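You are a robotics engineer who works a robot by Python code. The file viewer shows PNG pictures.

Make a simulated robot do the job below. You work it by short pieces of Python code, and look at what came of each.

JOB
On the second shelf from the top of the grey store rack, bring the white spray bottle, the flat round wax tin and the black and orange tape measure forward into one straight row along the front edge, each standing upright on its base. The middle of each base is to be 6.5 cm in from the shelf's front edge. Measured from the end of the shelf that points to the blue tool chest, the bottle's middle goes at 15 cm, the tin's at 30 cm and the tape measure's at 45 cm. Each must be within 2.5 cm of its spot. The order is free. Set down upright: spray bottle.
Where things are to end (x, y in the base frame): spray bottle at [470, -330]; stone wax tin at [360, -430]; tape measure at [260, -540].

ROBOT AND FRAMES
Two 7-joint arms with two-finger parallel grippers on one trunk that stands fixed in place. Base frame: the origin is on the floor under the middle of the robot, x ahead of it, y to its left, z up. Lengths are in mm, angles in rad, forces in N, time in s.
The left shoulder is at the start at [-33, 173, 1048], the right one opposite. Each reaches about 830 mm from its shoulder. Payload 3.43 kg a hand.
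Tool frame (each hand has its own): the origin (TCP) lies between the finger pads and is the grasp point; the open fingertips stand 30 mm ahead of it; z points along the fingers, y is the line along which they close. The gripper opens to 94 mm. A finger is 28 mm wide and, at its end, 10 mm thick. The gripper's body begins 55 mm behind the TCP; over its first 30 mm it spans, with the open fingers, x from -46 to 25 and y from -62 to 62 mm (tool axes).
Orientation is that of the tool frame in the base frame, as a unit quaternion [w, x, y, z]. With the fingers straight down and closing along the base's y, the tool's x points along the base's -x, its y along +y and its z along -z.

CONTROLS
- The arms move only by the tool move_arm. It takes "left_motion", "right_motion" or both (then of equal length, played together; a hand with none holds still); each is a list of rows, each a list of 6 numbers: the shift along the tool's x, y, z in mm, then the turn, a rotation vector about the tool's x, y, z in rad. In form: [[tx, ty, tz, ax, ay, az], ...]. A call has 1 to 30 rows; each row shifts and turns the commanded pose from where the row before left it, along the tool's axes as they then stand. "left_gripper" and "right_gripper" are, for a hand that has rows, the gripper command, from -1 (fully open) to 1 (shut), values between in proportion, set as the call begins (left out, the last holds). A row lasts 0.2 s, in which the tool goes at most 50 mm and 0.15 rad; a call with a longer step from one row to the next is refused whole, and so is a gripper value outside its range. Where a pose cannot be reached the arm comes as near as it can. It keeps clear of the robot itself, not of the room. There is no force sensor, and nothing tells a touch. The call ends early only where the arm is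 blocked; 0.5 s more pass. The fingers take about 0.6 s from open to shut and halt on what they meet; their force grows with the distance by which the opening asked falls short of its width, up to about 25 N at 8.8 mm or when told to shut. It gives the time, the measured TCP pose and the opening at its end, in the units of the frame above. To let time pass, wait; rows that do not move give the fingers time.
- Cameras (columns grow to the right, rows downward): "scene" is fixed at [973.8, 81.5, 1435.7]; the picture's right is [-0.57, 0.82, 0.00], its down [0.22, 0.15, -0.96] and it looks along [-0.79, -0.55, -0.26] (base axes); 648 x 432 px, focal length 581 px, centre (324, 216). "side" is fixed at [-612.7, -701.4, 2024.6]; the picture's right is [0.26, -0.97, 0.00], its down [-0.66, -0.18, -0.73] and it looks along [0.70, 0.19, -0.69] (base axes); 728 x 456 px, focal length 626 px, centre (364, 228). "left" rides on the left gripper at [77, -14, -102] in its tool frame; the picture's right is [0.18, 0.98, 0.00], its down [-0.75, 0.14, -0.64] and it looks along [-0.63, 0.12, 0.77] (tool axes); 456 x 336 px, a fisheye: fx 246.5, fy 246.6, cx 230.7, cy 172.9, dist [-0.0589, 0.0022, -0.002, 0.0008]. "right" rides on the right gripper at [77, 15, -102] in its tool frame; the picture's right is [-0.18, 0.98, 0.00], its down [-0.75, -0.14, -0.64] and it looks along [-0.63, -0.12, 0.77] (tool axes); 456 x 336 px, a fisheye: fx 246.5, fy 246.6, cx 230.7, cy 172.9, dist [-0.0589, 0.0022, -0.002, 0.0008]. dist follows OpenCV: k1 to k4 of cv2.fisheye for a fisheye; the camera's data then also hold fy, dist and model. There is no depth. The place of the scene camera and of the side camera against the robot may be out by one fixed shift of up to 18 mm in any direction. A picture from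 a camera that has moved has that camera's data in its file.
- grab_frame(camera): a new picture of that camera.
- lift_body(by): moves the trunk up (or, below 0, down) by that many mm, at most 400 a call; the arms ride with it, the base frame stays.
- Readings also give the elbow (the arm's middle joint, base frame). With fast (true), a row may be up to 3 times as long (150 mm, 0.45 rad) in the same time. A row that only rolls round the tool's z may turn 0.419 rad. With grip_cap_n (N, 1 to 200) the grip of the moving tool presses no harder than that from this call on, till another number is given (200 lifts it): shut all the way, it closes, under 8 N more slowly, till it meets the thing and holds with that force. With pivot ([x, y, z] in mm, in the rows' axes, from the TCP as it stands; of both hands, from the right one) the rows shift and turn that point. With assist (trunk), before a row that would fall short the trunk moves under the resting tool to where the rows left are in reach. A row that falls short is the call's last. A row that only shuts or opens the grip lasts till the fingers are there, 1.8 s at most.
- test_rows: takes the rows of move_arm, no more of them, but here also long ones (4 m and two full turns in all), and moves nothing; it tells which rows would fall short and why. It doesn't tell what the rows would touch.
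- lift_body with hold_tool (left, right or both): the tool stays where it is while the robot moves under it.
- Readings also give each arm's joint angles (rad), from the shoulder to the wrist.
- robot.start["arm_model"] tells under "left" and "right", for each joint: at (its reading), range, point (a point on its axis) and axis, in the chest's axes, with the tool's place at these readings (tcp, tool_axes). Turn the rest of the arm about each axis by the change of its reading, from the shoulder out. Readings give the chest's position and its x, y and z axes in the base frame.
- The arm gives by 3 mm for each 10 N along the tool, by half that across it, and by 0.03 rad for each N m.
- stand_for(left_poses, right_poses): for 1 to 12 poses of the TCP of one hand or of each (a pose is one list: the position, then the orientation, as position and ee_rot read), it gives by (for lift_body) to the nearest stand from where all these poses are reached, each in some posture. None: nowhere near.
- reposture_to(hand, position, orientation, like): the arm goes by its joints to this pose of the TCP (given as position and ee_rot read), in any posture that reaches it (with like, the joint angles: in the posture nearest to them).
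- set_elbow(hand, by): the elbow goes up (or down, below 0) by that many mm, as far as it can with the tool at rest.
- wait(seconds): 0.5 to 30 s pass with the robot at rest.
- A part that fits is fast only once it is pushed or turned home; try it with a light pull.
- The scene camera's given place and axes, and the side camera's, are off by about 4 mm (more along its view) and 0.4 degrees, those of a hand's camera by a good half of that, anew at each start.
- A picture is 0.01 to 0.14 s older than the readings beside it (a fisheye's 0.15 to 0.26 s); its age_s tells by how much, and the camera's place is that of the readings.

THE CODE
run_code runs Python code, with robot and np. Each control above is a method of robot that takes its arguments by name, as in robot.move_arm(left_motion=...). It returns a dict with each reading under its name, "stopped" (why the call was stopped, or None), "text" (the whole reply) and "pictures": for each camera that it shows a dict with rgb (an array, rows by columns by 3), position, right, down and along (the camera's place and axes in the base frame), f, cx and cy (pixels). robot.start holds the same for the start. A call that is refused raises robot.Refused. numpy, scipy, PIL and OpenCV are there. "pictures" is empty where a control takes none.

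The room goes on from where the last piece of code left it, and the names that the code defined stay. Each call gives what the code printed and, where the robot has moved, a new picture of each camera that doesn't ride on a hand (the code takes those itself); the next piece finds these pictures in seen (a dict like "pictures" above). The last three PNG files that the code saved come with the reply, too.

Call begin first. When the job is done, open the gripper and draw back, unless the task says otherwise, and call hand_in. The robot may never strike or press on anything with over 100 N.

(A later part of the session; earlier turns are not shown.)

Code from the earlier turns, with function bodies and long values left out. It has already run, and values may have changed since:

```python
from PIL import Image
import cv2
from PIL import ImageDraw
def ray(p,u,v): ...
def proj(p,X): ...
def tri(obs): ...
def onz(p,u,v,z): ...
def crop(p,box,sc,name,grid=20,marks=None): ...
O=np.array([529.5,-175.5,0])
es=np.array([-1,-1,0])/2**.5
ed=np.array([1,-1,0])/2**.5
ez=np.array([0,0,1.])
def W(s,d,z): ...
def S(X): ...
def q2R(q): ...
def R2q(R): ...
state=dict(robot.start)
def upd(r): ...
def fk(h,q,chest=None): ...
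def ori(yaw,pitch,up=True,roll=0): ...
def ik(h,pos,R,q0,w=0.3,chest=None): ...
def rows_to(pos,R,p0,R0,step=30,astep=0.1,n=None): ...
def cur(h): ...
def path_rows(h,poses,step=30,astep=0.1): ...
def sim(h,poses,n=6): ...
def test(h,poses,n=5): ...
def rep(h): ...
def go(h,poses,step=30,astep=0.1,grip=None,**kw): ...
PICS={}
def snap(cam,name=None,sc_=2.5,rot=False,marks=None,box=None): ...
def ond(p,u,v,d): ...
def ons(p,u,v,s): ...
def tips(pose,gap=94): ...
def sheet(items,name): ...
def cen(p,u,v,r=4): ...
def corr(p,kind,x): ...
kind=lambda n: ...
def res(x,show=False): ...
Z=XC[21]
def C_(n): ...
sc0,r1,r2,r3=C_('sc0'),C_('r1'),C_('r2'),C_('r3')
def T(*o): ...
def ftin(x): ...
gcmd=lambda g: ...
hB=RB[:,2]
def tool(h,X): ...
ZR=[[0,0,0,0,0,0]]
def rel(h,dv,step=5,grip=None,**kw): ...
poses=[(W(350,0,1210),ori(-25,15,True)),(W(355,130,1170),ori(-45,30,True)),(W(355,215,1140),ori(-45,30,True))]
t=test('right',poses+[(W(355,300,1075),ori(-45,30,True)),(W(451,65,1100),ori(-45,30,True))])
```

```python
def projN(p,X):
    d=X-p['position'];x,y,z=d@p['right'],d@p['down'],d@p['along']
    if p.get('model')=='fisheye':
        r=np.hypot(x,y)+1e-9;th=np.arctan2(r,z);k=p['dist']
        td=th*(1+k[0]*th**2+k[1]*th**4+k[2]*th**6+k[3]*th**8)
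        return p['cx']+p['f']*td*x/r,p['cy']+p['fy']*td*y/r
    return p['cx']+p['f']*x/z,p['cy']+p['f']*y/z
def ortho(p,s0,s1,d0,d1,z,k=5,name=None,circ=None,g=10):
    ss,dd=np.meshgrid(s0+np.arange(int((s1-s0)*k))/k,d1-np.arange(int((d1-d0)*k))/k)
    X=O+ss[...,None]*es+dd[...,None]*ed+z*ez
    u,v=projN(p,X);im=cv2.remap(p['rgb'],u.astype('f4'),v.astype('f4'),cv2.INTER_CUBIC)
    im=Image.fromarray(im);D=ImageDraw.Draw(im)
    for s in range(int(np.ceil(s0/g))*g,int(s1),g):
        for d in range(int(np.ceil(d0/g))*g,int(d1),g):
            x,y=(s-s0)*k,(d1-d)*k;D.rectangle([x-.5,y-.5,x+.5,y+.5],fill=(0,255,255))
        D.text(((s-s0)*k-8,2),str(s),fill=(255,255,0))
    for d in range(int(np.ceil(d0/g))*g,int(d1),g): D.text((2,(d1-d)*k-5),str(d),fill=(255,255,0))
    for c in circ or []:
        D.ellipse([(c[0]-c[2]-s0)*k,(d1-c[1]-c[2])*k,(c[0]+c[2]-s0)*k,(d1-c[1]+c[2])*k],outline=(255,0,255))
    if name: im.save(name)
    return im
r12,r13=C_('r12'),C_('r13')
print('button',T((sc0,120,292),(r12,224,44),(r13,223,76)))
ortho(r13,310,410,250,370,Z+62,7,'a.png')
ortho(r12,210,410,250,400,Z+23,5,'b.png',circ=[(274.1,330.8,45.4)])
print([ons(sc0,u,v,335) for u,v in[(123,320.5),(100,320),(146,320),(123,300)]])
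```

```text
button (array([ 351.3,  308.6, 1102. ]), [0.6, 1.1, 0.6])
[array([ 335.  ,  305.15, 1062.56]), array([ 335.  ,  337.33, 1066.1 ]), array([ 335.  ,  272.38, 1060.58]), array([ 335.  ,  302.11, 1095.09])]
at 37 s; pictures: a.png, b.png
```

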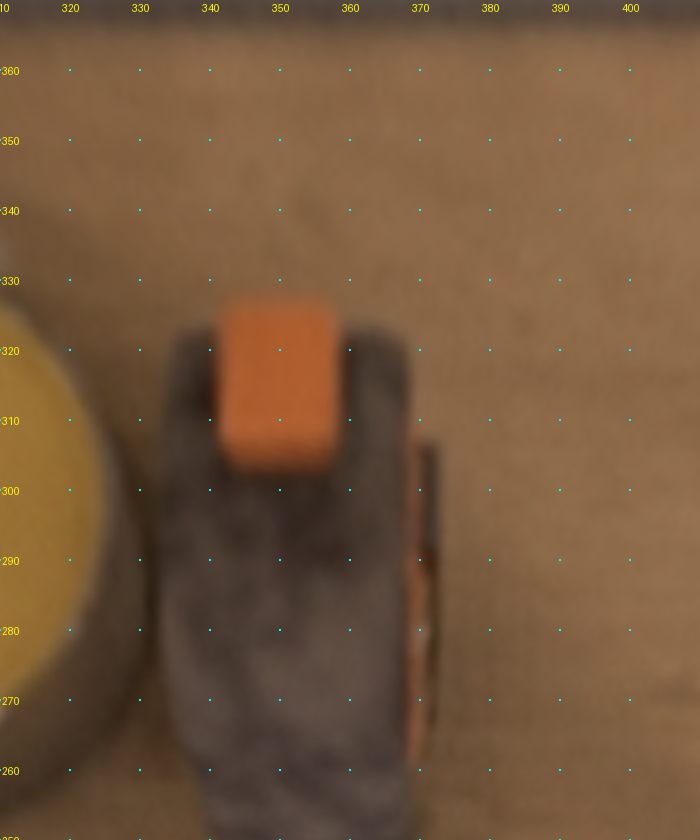

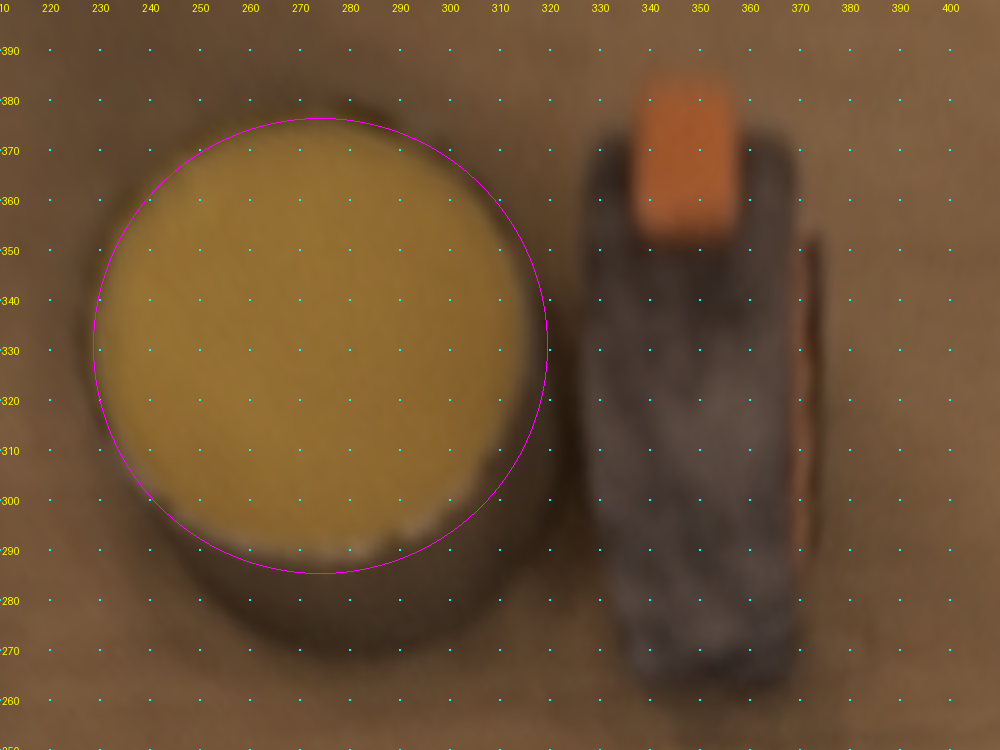

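```python
RT=ori(-45,30,True);hT=RT[:,2]
GT=W(352.5,296,1080)
go('right',[(GT-70*hT,RT)],step=15,grip=gcmd(56))
print(tool('right',GT))
e=tool('right',GT)
upd(robot.move_arm(right_motion=[[e[0]/3,e[1]/3,10,0,0,0]]*3));rep('right')
PICS['r14']=snap('right');crop(C_('r14'),(110,40,360,240),4,'a.png',marks=[W(352.5,305,1095),W(351.3,308.6,1102)])
```

```text
err [-1.6  0.2 -0.5] 0.28
right t 38.5 sdz [ 350.9  235.5 1114.5] yaw -44.9 pitch 29.8 y_z -0.003 gap 56.3 q [-0.14, 0.26, -0.848, 1.573, -1.101, 0.11, -2.007] el [ 384. -225. 1318.] chest [-62.9, -0.2, 1050.7] stopped None
[ 0.09  1.63 69.61]
right t 39.7 sdz [ 353.7  262.5 1099.4] yaw -45.1 pitch 29.7 y_z 0.001 gap 56.3 q [0.106, 0.325, -0.62, 1.463, -0.977, 0.113, -2.142] el [ 383. -199. 1299.] chest [-62.8, -0.4, 1050.7] stopped None
at 40 s; pictures: scene, side, a.png
```

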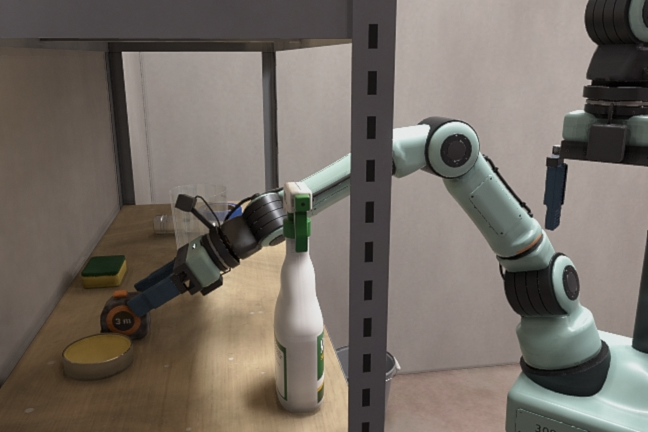

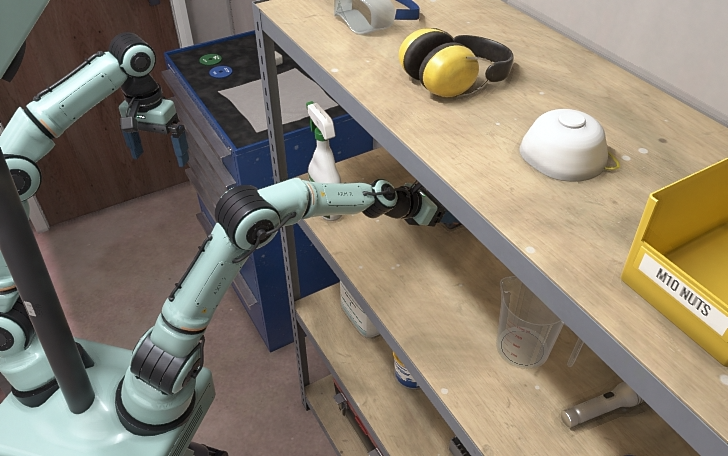

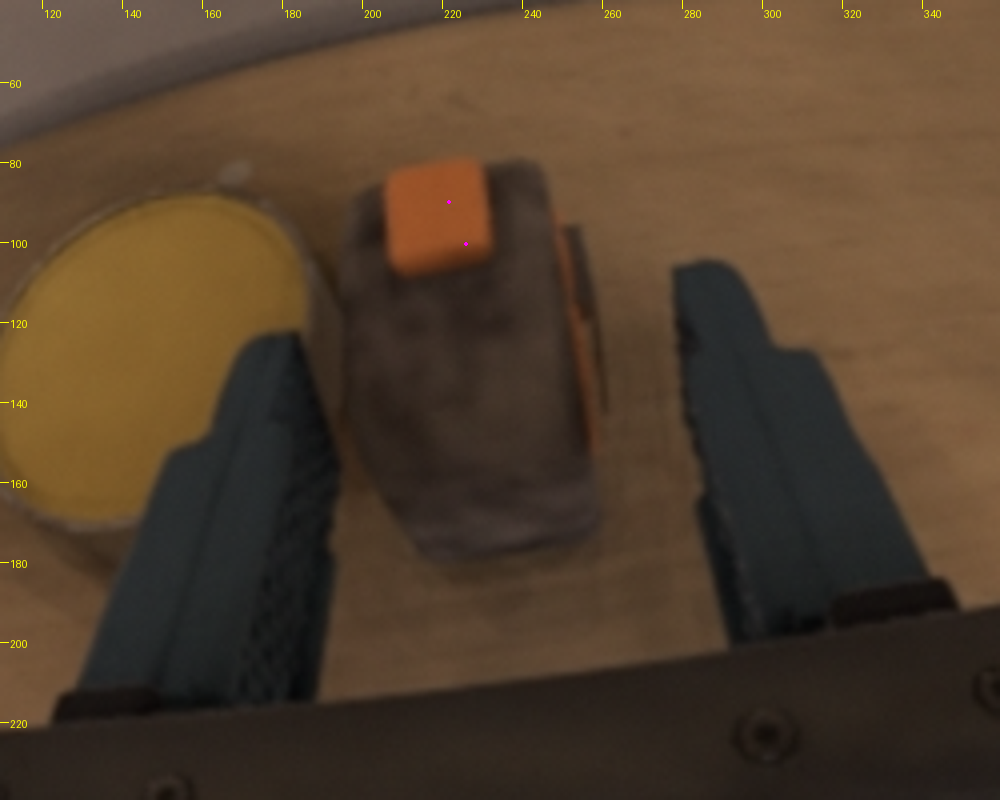

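```python
e=tool('right',GT);print(e)
upd(robot.move_arm(right_motion=[[e[0]/4,e[1]/4,e[2]/4,0,0,0]]*4));rep('right')
PICS['r15']=snap('right');crop(C_('r15'),(110,40,360,240),3.5,'a.png',marks=[W(352.5,305,1095),W(351.3,308.6,1102)])
crop(snap('scene'),(50,240,220,390),5,'b.png')
```

```text
[-0.25 -1.25 38.73]
right t 40.9 sdz [ 352.6  296.1 1079.6] yaw -45.1 pitch 29.7 y_z -0.002 gap 56.3 q [0.314, 0.428, -0.41, 1.311, -0.888, 0.14, -2.25] el [ 384. -167. 1274.] chest [-62.8, -0.4, 1050.7] stopped None
at 41 s; pictures: scene, side, a.png, b.png
```

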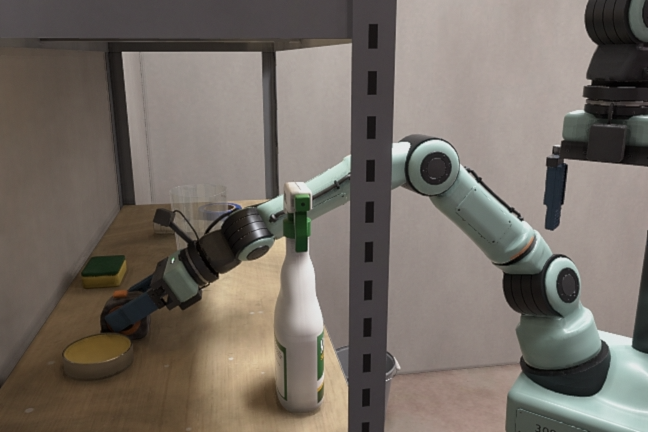

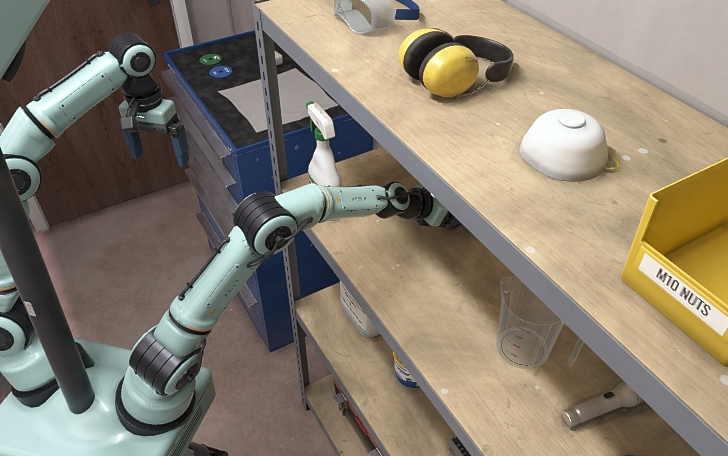

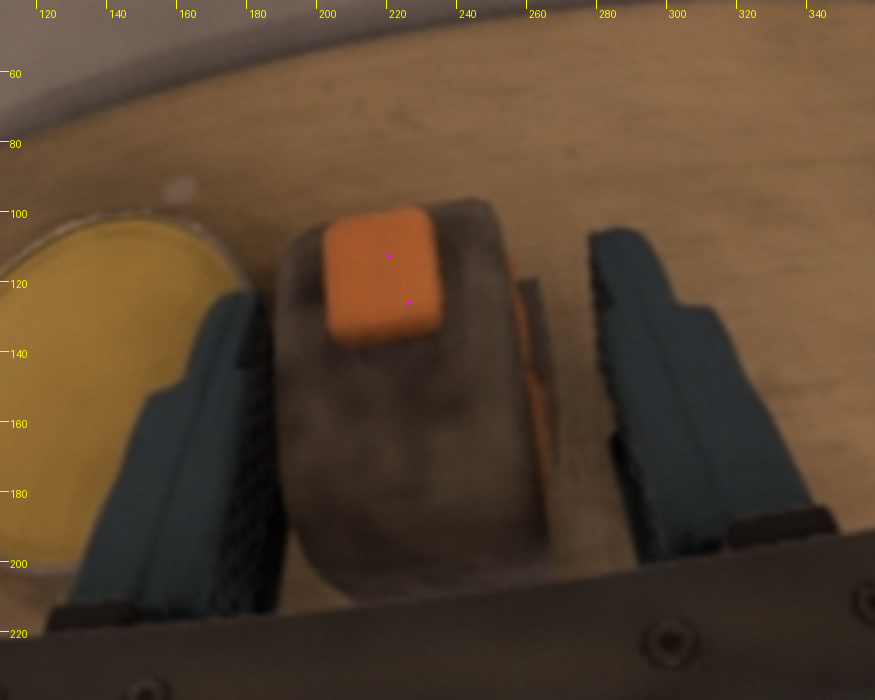

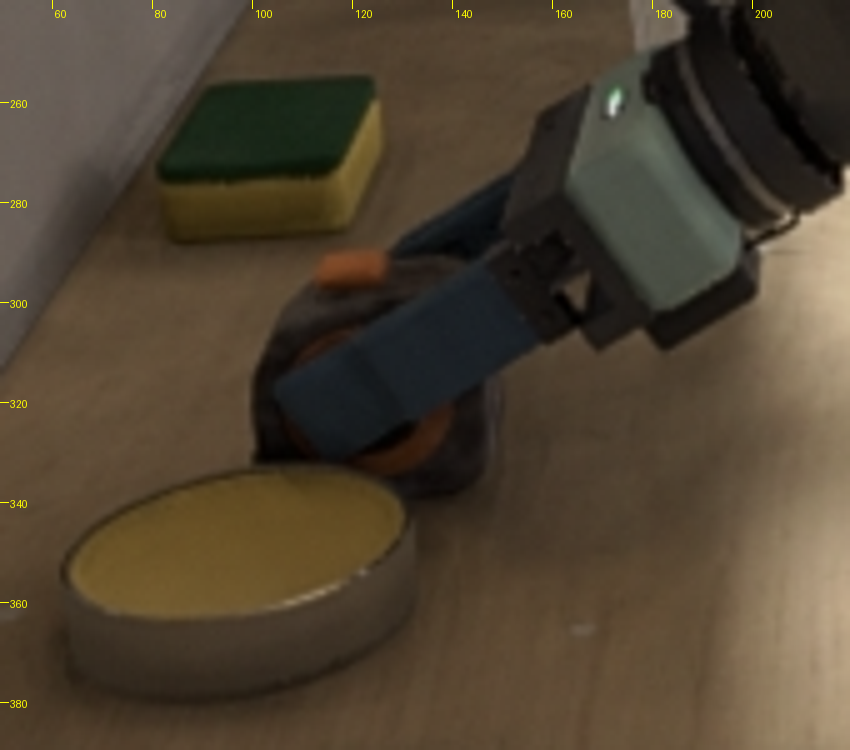

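```python
upd(robot.move_arm(right_motion=ZR,right_gripper=gcmd(44)));rep('right')
upd(robot.move_arm(right_motion=ZR*3,right_gripper=1));rep('right')
GTP=cur('right')
crop(snap('right'),(110,40,360,240),3,'a.png')
if 30<state['right_finger_gap']<44:
    rel('right',20*ez-4*ed,6)
    crop(snap('right'),(110,40,360,240),3,'b.png')
    crop(snap('scene'),(50,240,220,390),5,'c.png')
```

```text
right t 41.5 sdz [ 351.7  295.7 1079.9] yaw -45.1 pitch 29.7 y_z -0.002 gap 44.1 q [0.318, 0.426, -0.403, 1.309, -0.887, 0.141, -2.253] el [ 385. -165. 1273.] chest [-62.9, -0.3, 1050.7] stopped None
right t 42.5 sdz [ 351.7  294.9 1080.3] yaw -45.3 pitch 29.7 y_z 0.006 gap 42.4 q [0.305, 0.428, -0.417, 1.309, -0.894, 0.143, -2.248] el [ 386. -168. 1275.] chest [-63.0, -0.2, 1050.7] stopped None
right t 44.2 sdz [ 352.7  291.6 1099.8] yaw -45.2 pitch 29.8 y_z 0.001 gap 43.5 q [0.351, 0.387, -0.332, 1.299, -0.866, 0.195, -2.313] el [ 395. -174. 1279.] chest [-62.9, -0.2, 1050.7] stopped None
at 44 s; pictures: scene, side, a.png, b.png, c.png
```

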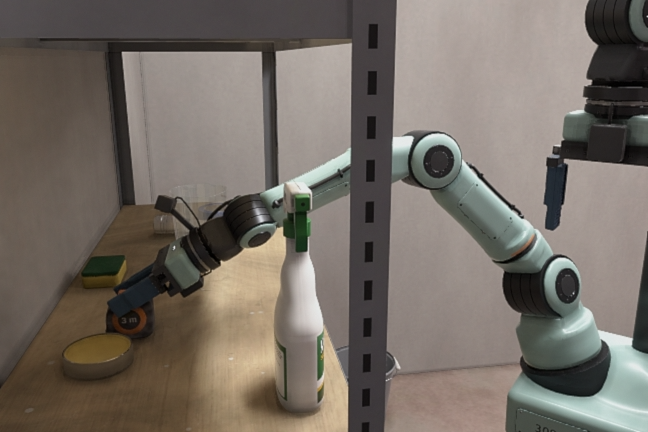

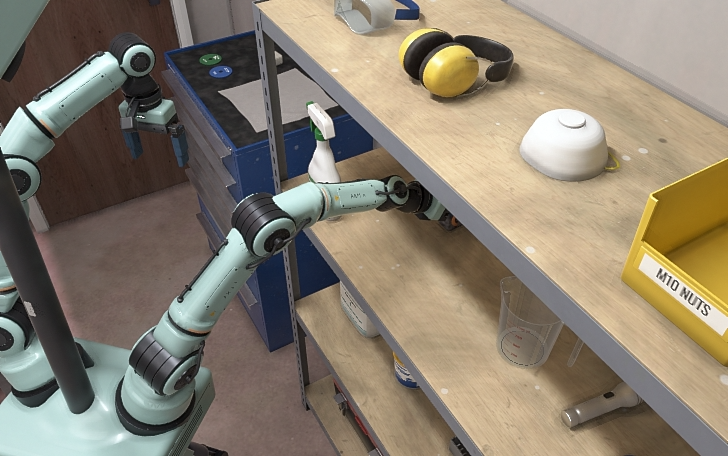

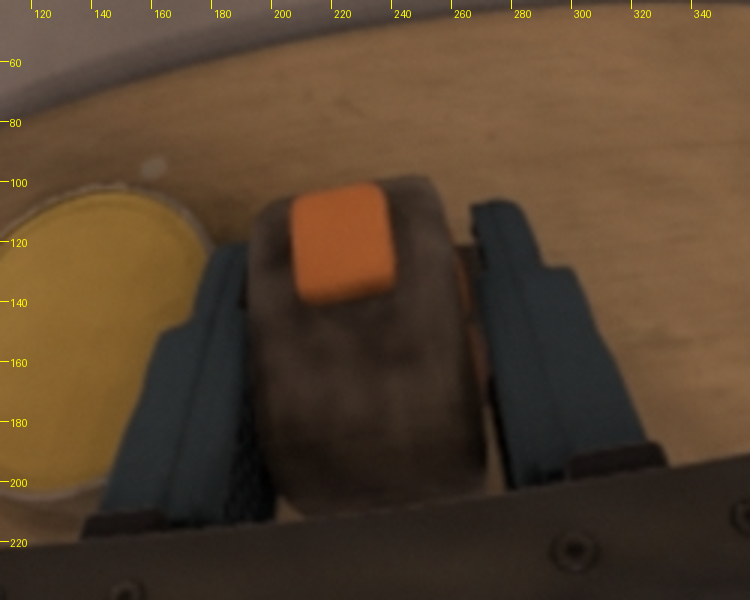

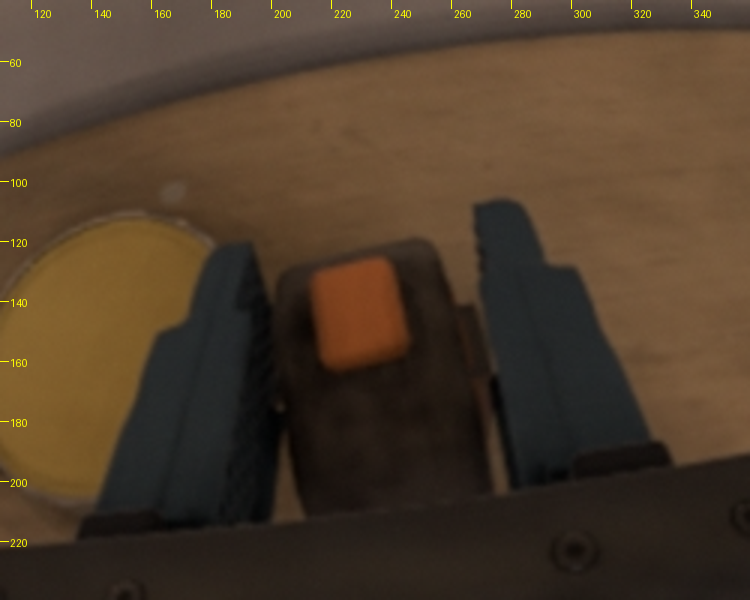

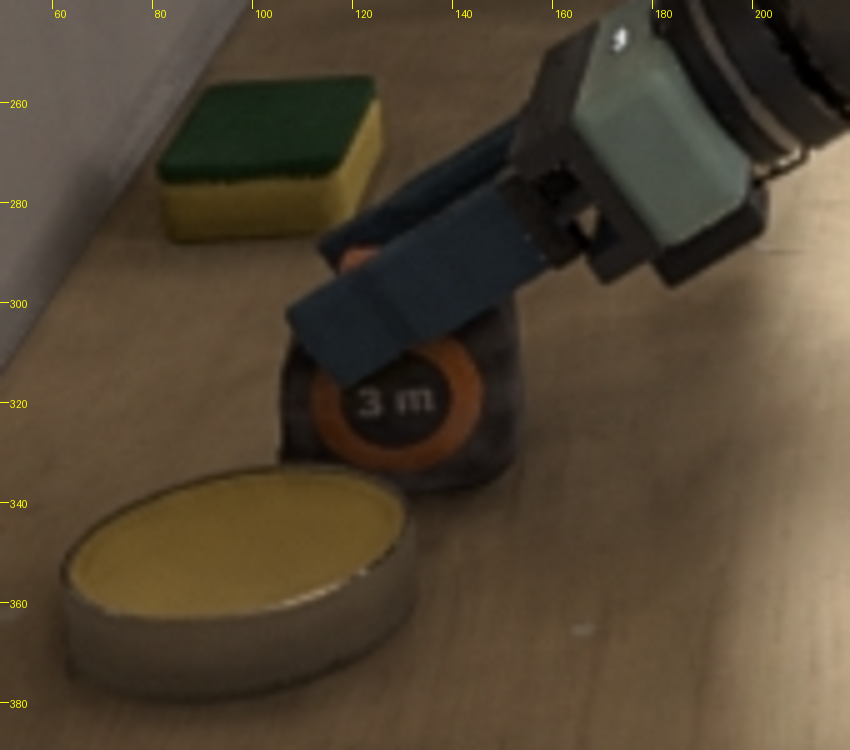

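```python
print(state['text'])
upd(robot.wait(seconds=0.5));rep('right')
PICS['r16']=snap('right');PICS['sc6']=snap('scene')
def bright(p,g=2.0):
    p=dict(p);p['rgb']=np.clip(255*(p['rgb']/255.*g)**0.8,0,255).astype('u1');return p
crop(bright(PICS['r16']),(160,90,320,230),6,'a.png')
crop(bright(PICS['r14']),(160,60,320,200),6,'b.png')
crop(bright(PICS['r3']),(170,20,240,90),10,'c.png')
```

```text
t: 44.2
left_position: [295.0, -35.3, 1277.0]
left_ee_rot: [0.001, 0.0, 1.0, 0.0]
left_finger_gap: 94.0
left_joint angles: [-1.204, 0.476, -0.569, 0.962, -0.087, 1.913, 0.63]
left_elbow: [74.4, 118.7, 1346.7]
right_position: [486.3, -631.1, 1099.8]
right_ee_rot: [0.193, 0.799, -0.332, 0.463]
right_finger_gap: 43.5
right_joint angles: [0.351, 0.387, -0.332, 1.299, -0.866, 0.195, -2.313]
right_elbow: [127.2, -331.5, 1278.6]
right joints allow a turn about the tool's z of: [6.283, -0.873]
trunk travel left (down, up): [-322.0, 14.0]
chest position: [-62.9, -0.2, 1050.7]
chest axes: [[0.9956, 0.0, -0.0941], [0.0, 1.0, -0.0001], [0.0941, 0.0001, 0.9956]]
right t 45.0 sdz [ 352.6  291.6 1099.7] yaw -45.2 pitch 29.8 y_z 0.001 gap 42.1 q [0.349, 0.387, -0.333, 1.299, -0.866, 0.195, -2.311] el [ 395. -174. 1279.] chest [-62.9, -0.3, 1050.7] stopped None
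at 45 s; pictures: scene, side, a.png, b.png, c.png
```

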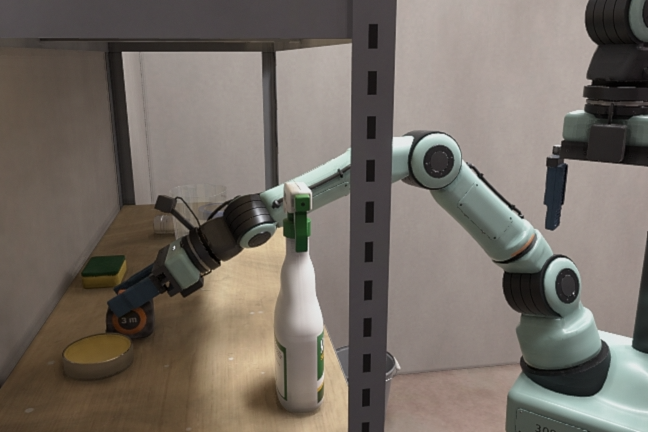

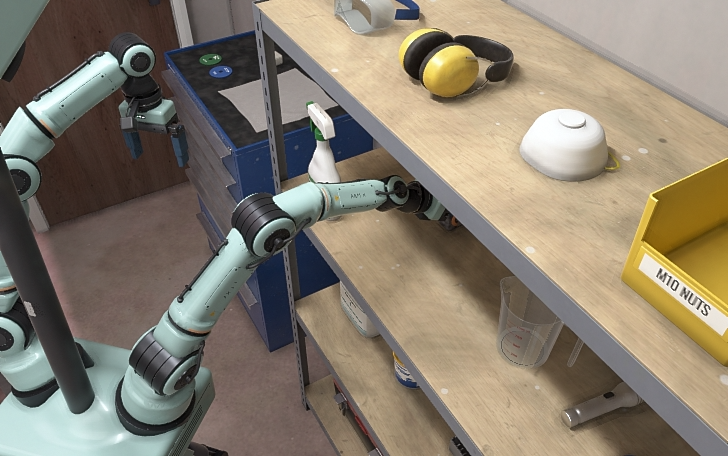

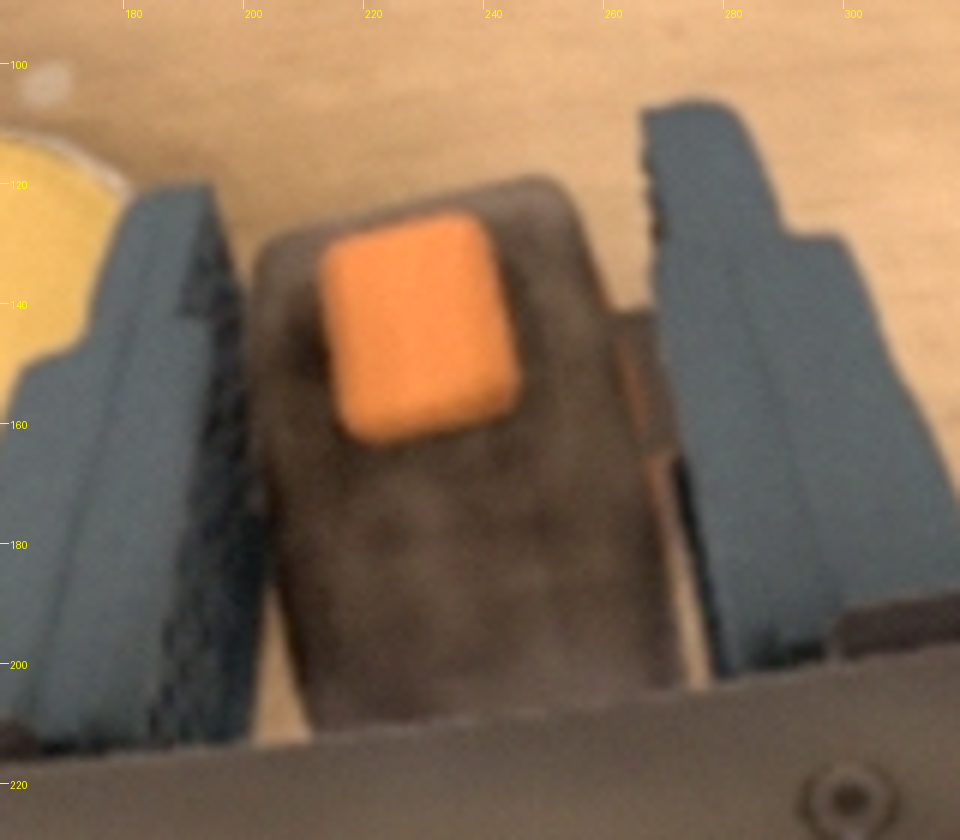

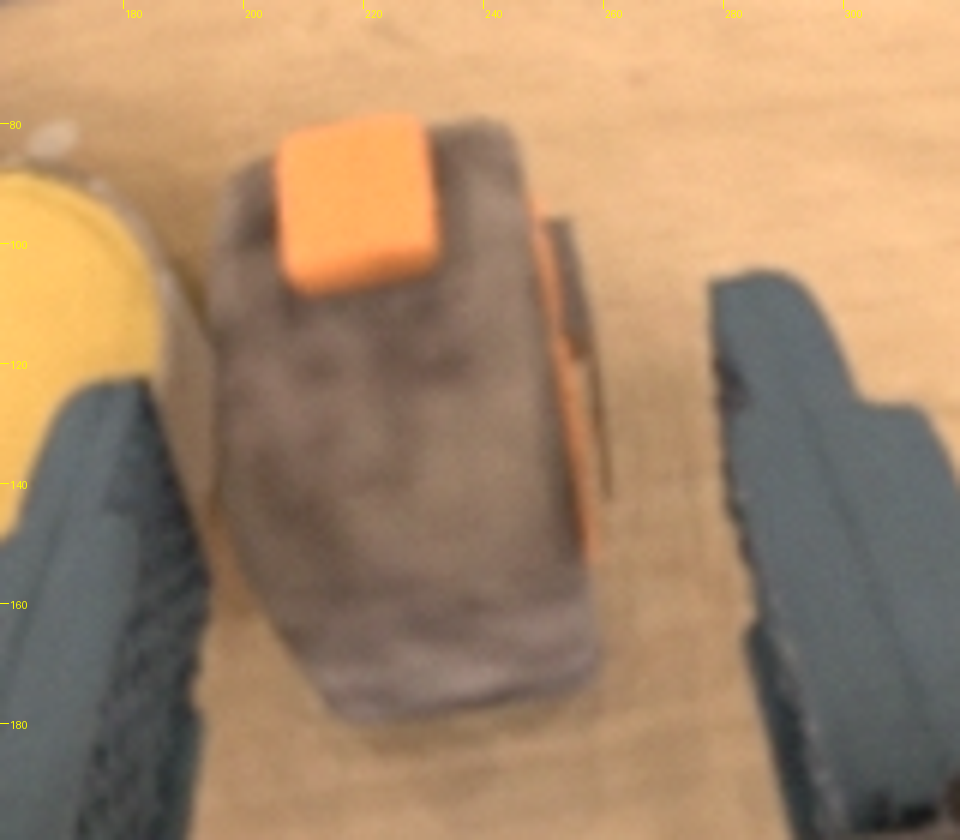

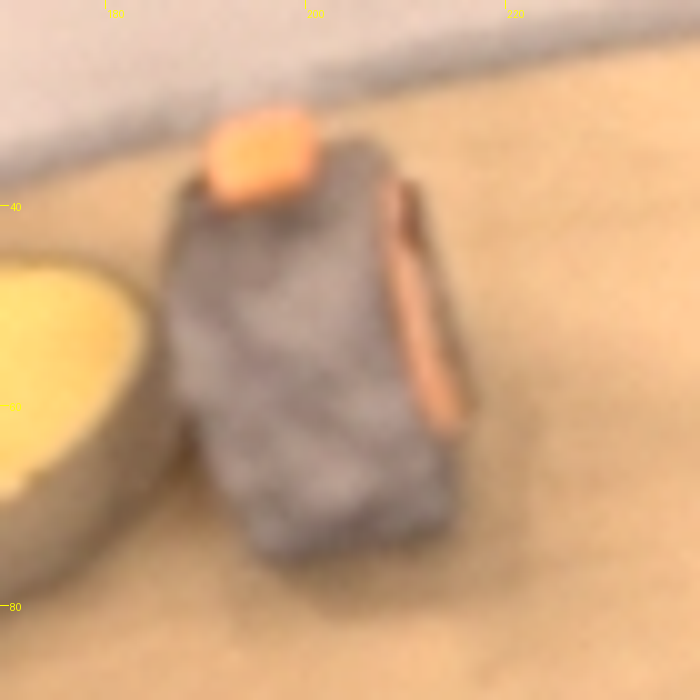

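```python
upd(robot.move_arm(right_motion=ZR*2,right_gripper=gcmd(60)));rep('right')
RT=ori(-45,20,True);hT=RT[:,2]
rel('right',-30*ed+8*ez,10)
go('right',[(W(353,215,1090),RT)],step=15)
PICS['r17']=snap('right');PICS['sc7']=snap('scene')
crop(bright(PICS['r17']),(160,50,320,200),6,'a.png',grid=10)
crop(bright(PICS['sc7']),(90,275,180,350),9,'b.png',grid=10)
ortho(bright(C_('r17')),310,400,220,350,Z+52,7,'c.png');
```

```text
right t 45.7 sdz [ 352.6  291.6 1099.6] yaw -45.2 pitch 29.8 y_z 0.001 gap 60.4 q [0.349, 0.387, -0.333, 1.299, -0.866, 0.195, -2.311] el [ 395. -174. 1279.] chest [-62.9, -0.3, 1050.7] stopped None
right t 47.0 sdz [ 352.9  261.4 1107.9] yaw -45.1 pitch 29.7 y_z 0.0 gap 60.4 q [0.15, 0.305, -0.541, 1.45, -1.011, 0.152, -2.133] el [ 390. -198. 1303.] chest [-62.9, -0.3, 1050.7] stopped None
err [ 0.1 -0.4 -0.4] 0.47
right t 48.4 sdz [ 353.1  214.6 1089.6] yaw -44.7 pitch 20.4 y_z -0.0 gap 60.4 q [-0.515, 0.735, -1.639, 1.817, -0.654, -0.478, -1.972] el [ 244. -229. 1282.] chest [-60.5, 0.4, 1052.2] stopped None
at 48 s; pictures: scene, side, a.png, b.png, c.png
```

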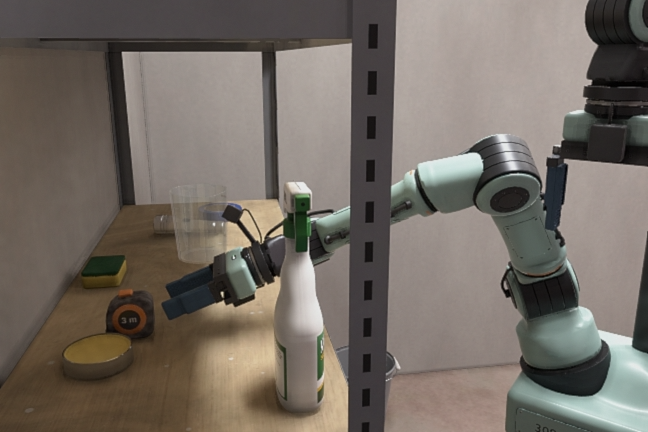

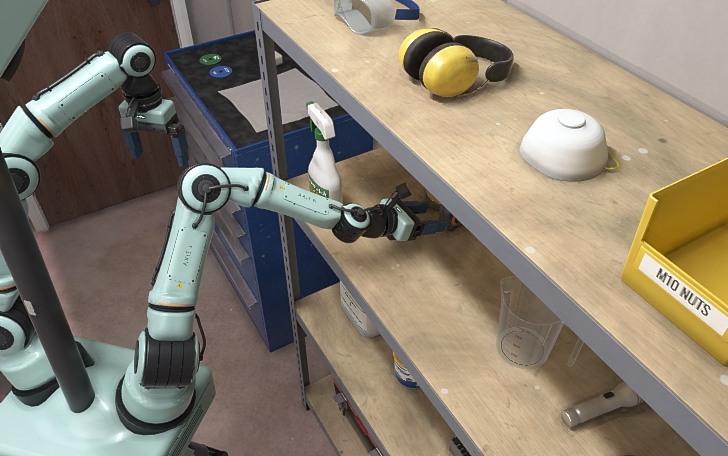

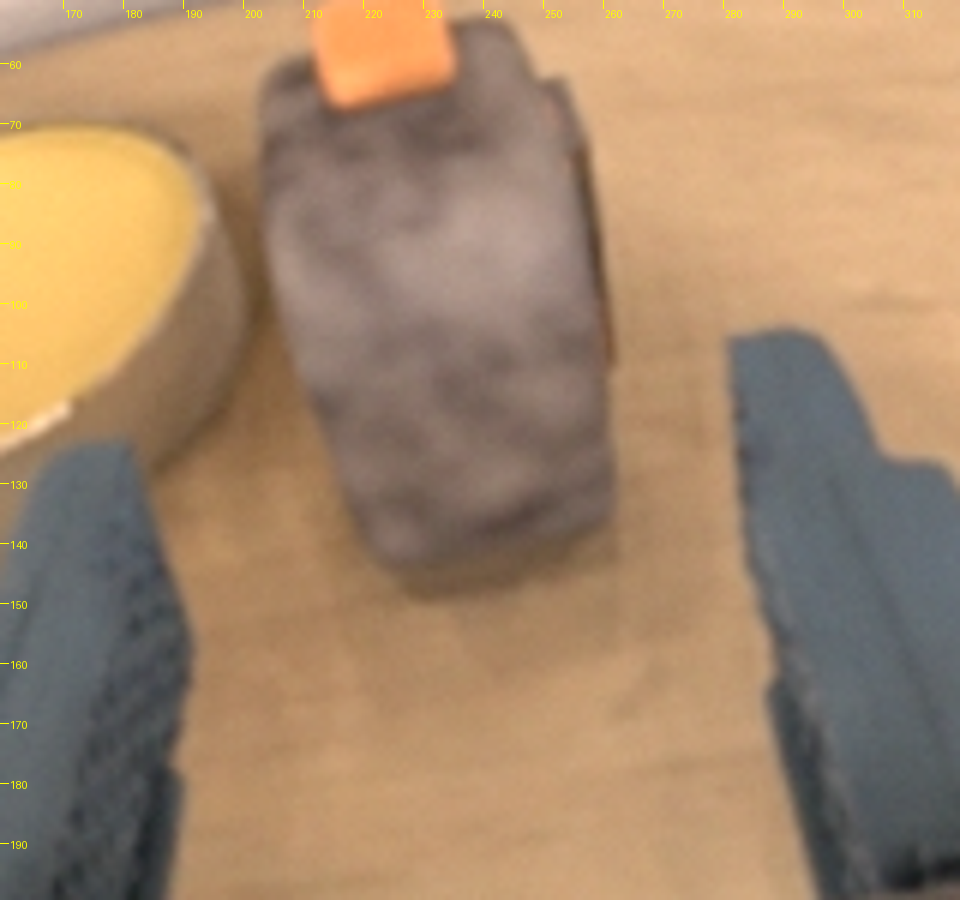

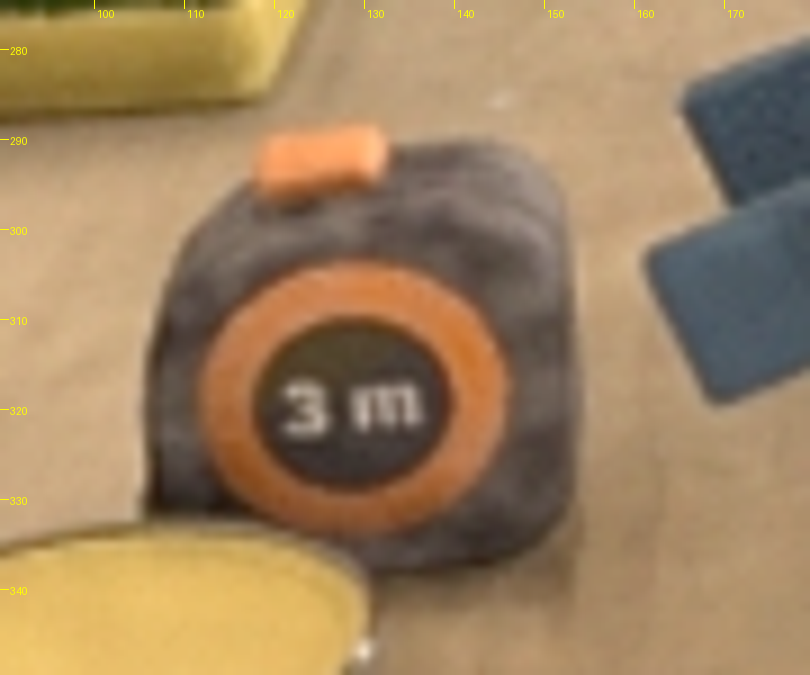

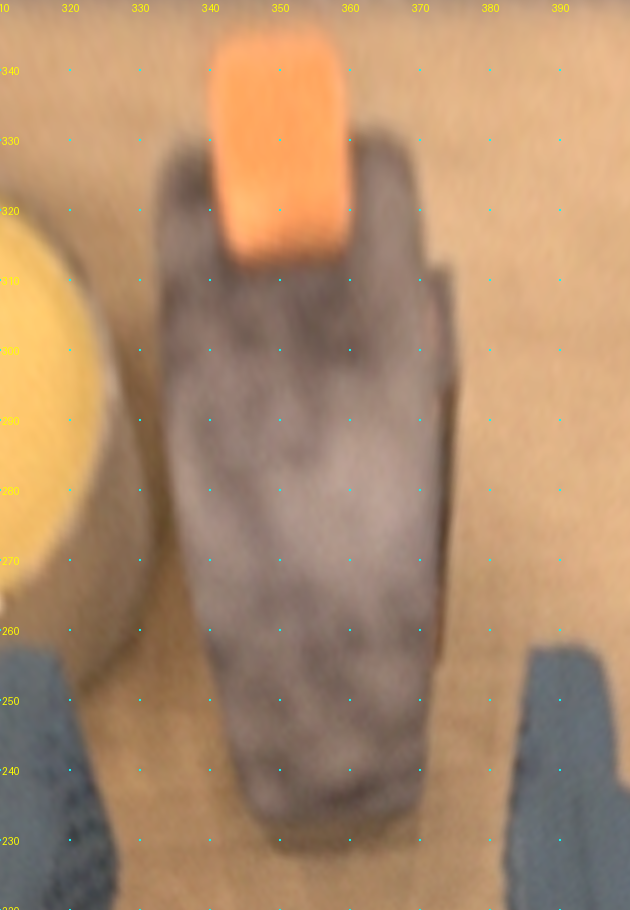

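```python
r14,r16,r17,sc7=C_('r14'),C_('r16'),C_('r17'),C_('sc7')
print('ring centre',ons(sc7,129,318.7,335),'ring front',ons(sc7,146,317.5,335),'ring top',ons(sc7,129,303.5,335),'front',ons(sc7,152,318,337))
print('button',T((sc7,125.5,291),(r16,229,143)))
for z in (1080,1085):
    print(z,'r17',S(onz(r17,255.5,73,z)),S(onz(r17,253,63,z)),'r14',S(onz(r14,257.5,119,z)),S(onz(r14,254.5,96,z)),'r16',S(onz(r16,268,165,z)),S(onz(r16,264,141.5,z)))
```

```text
ring centre [ 335.    296.4  1064.72] ring front [ 335.    272.05 1064.61] ring top [ 335.    294.2  1088.91] front [ 337.    263.81 1062.18]
button (array([ 352.7,  300.4, 1101.8]), [0.3, 0.3])
1080 r17 [ 374.13  299.08 1080.  ] [ 374.03  313.55 1080.  ] r14 [ 370.19  296.94 1080.  ] [ 371.13  316.55 1080.  ] r16 [ 372.12  292.83 1080.  ] [ 372.14  308.79 1080.  ]
1085 r17 [ 373.8   292.55 1085.  ] [ 373.7   306.41 1085.  ] r14 [ 370.04  293.77 1085.  ] [ 370.95  312.66 1085.  ] r16 [ 371.91  290.87 1085.  ] [ 371.93  306.24 1085.  ]
at 48 s; pictures: none, as the robot has not moved
```

```python
GT=W(353.3,254.7,1076)
e=tool('right',GT);print(e)
upd(robot.move_arm(right_motion=[[e[0]/5,e[1]/5,e[2]/5,0,0,0]]*5));rep('right')
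p,R=cur('right');print('tip corners',S(p+R@[13.5,20,30]),S(p+R@[-13.5,20,30]))
crop(bright(snap('right')),(150,50,330,220),4.5,'a.png')
if S(p+R@[13.5,20,30])[1]<289.5:
    upd(robot.move_arm(right_motion=ZR*2,right_gripper=gcmd(46)));rep('right')
    upd(robot.move_arm(right_motion=ZR*4,right_gripper=1,grip_cap_n=16));rep('right')
    for i in range(3):
        upd(robot.move_arm(right_motion=ZR));print(state['right_finger_gap'])
    crop(bright(snap('right')),(150,50,330,220),4.5,'b.png')
    crop(bright(snap('scene')),(90,255,210,350),7,'c.png',grid=10)
```

```text
[ 1.19  0.46 42.32]
right t 49.9 sdz [ 354.1  254.1 1077.6] yaw -44.6 pitch 20.4 y_z -0.001 gap 60.4 q [-0.335, 0.761, -1.497, 1.649, -0.682, -0.44, -1.913] el [ 252. -197. 1261.] chest [-60.4, 0.4, 1052.2] stopped None
tip corners [ 373.89  287.1  1079.75] [ 373.93  277.67 1054.45]
right t 50.6 sdz [ 354.   253.9 1077.3] yaw -44.7 pitch 19.9 y_z 0.002 gap 46.4 q [-0.335, 0.773, -1.508, 1.655, -0.661, -0.452, -1.922] el [ 248. -197. 1257.] chest [-60.5, 0.5, 1052.2] stopped None
right t 52.0 sdz [ 353.8  254.  1077.6] yaw -44.6 pitch 20.4 y_z -0.001 gap 36.6 q [-0.333, 0.761, -1.497, 1.649, -0.681, -0.442, -1.915] el [ 253. -195. 1259.] chest [-60.5, 0.5, 1052.2] stopped None
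36.6
36.6
36.6
at 53 s; pictures: scene, side, a.png, b.png, c.png
```

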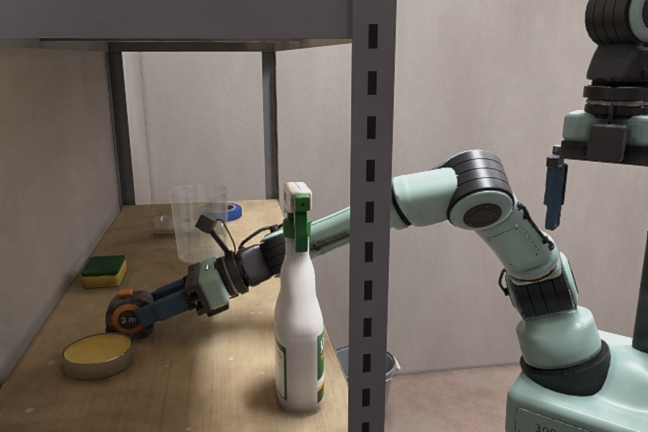

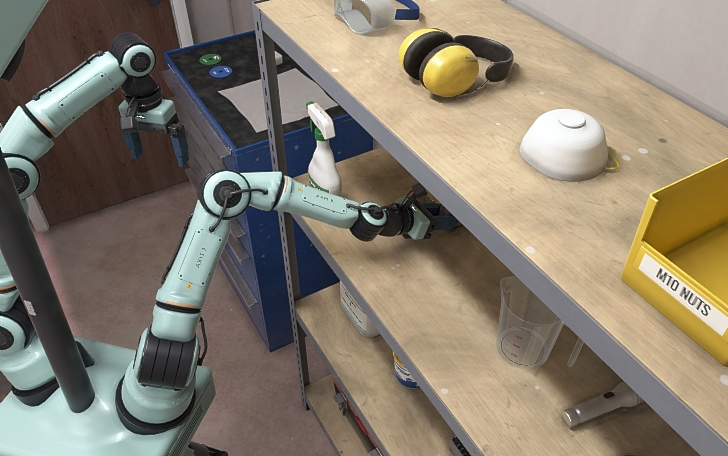

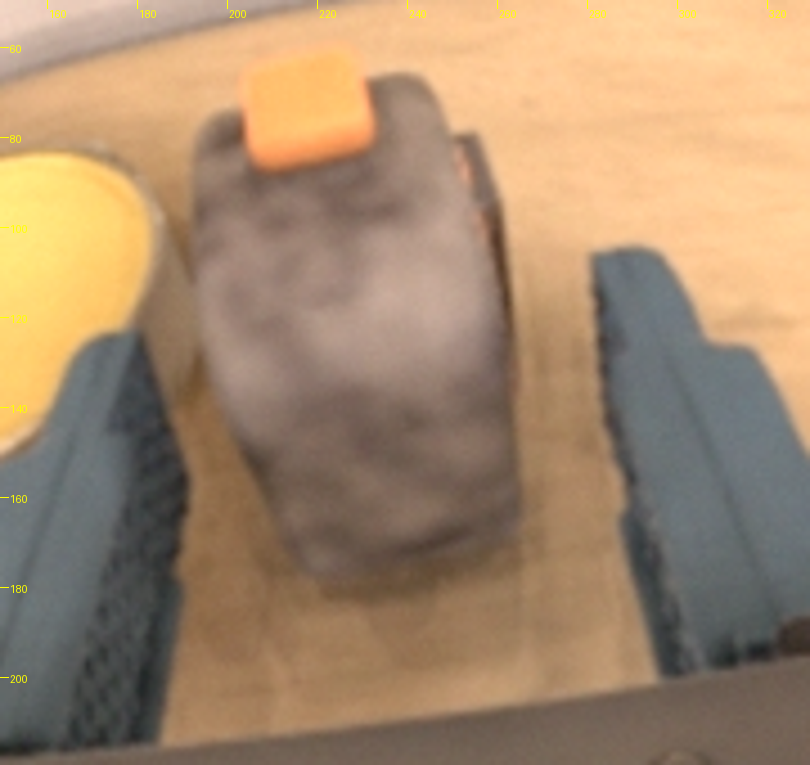

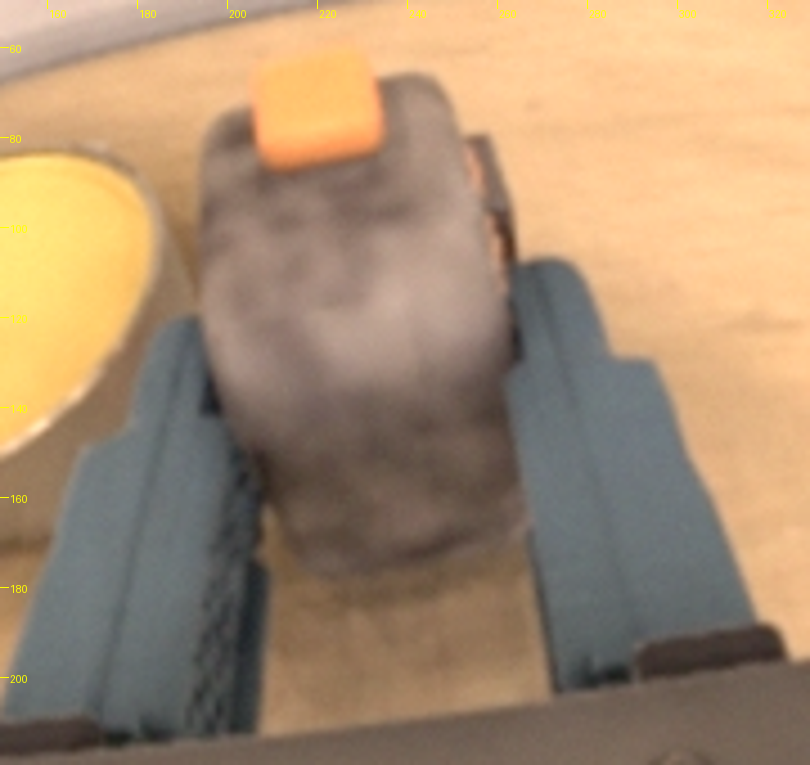

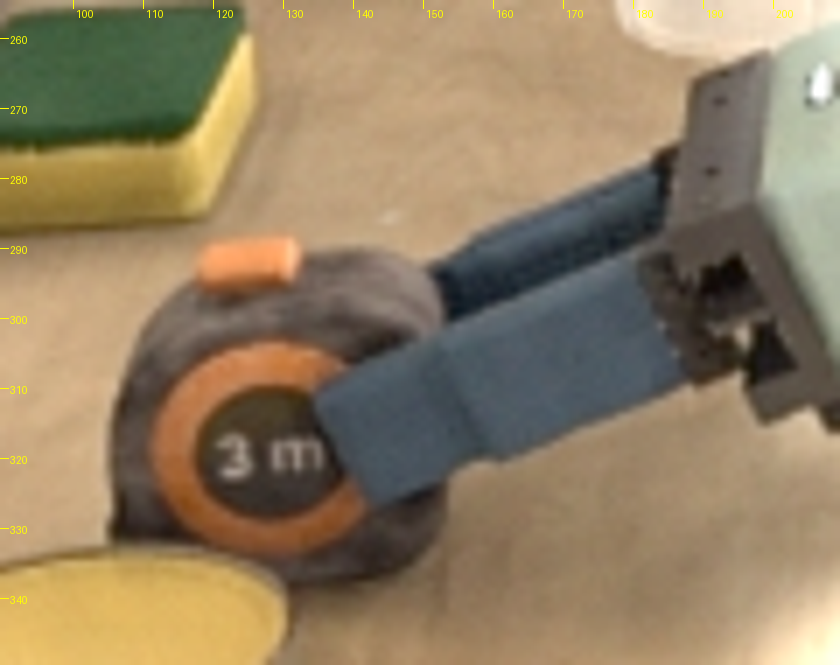

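```python
upd(robot.move_arm(right_motion=ZR*2,right_gripper=1,grip_cap_n=22));rep('right')
GTP=cur('right');PICS['r18']=snap('right')
rel('right',10*ez,3)
PICS['r19']=snap('right')
crop(bright(PICS['r18']),(150,50,330,220),4,'a.png');crop(bright(PICS['r19']),(150,50,330,220),4,'b.png')
crop(bright(snap('scene')),(90,255,210,350),7,'c.png',grid=10)
```

```text
right t 53.6 sdz [ 353.9  254.1 1077.6] yaw -45.1 pitch 20.4 y_z -0.0 gap 36.4 q [-0.337, 0.764, -1.501, 1.649, -0.675, -0.433, -1.913] el [ 252. -200. 1259.] chest [-60.5, 0.5, 1052.2] stopped None
right t 55.0 sdz [ 352.   255.8 1086.6] yaw -45.1 pitch 20.4 y_z -0.0 gap 35.6 q [-0.349, 0.74, -1.499, 1.637, -0.707, -0.408, -1.904] el [ 255. -200. 1266.] chest [-60.3, 0.3, 1052.2] stopped None
at 55 s; pictures: scene, side, a.png, b.png, c.png
```

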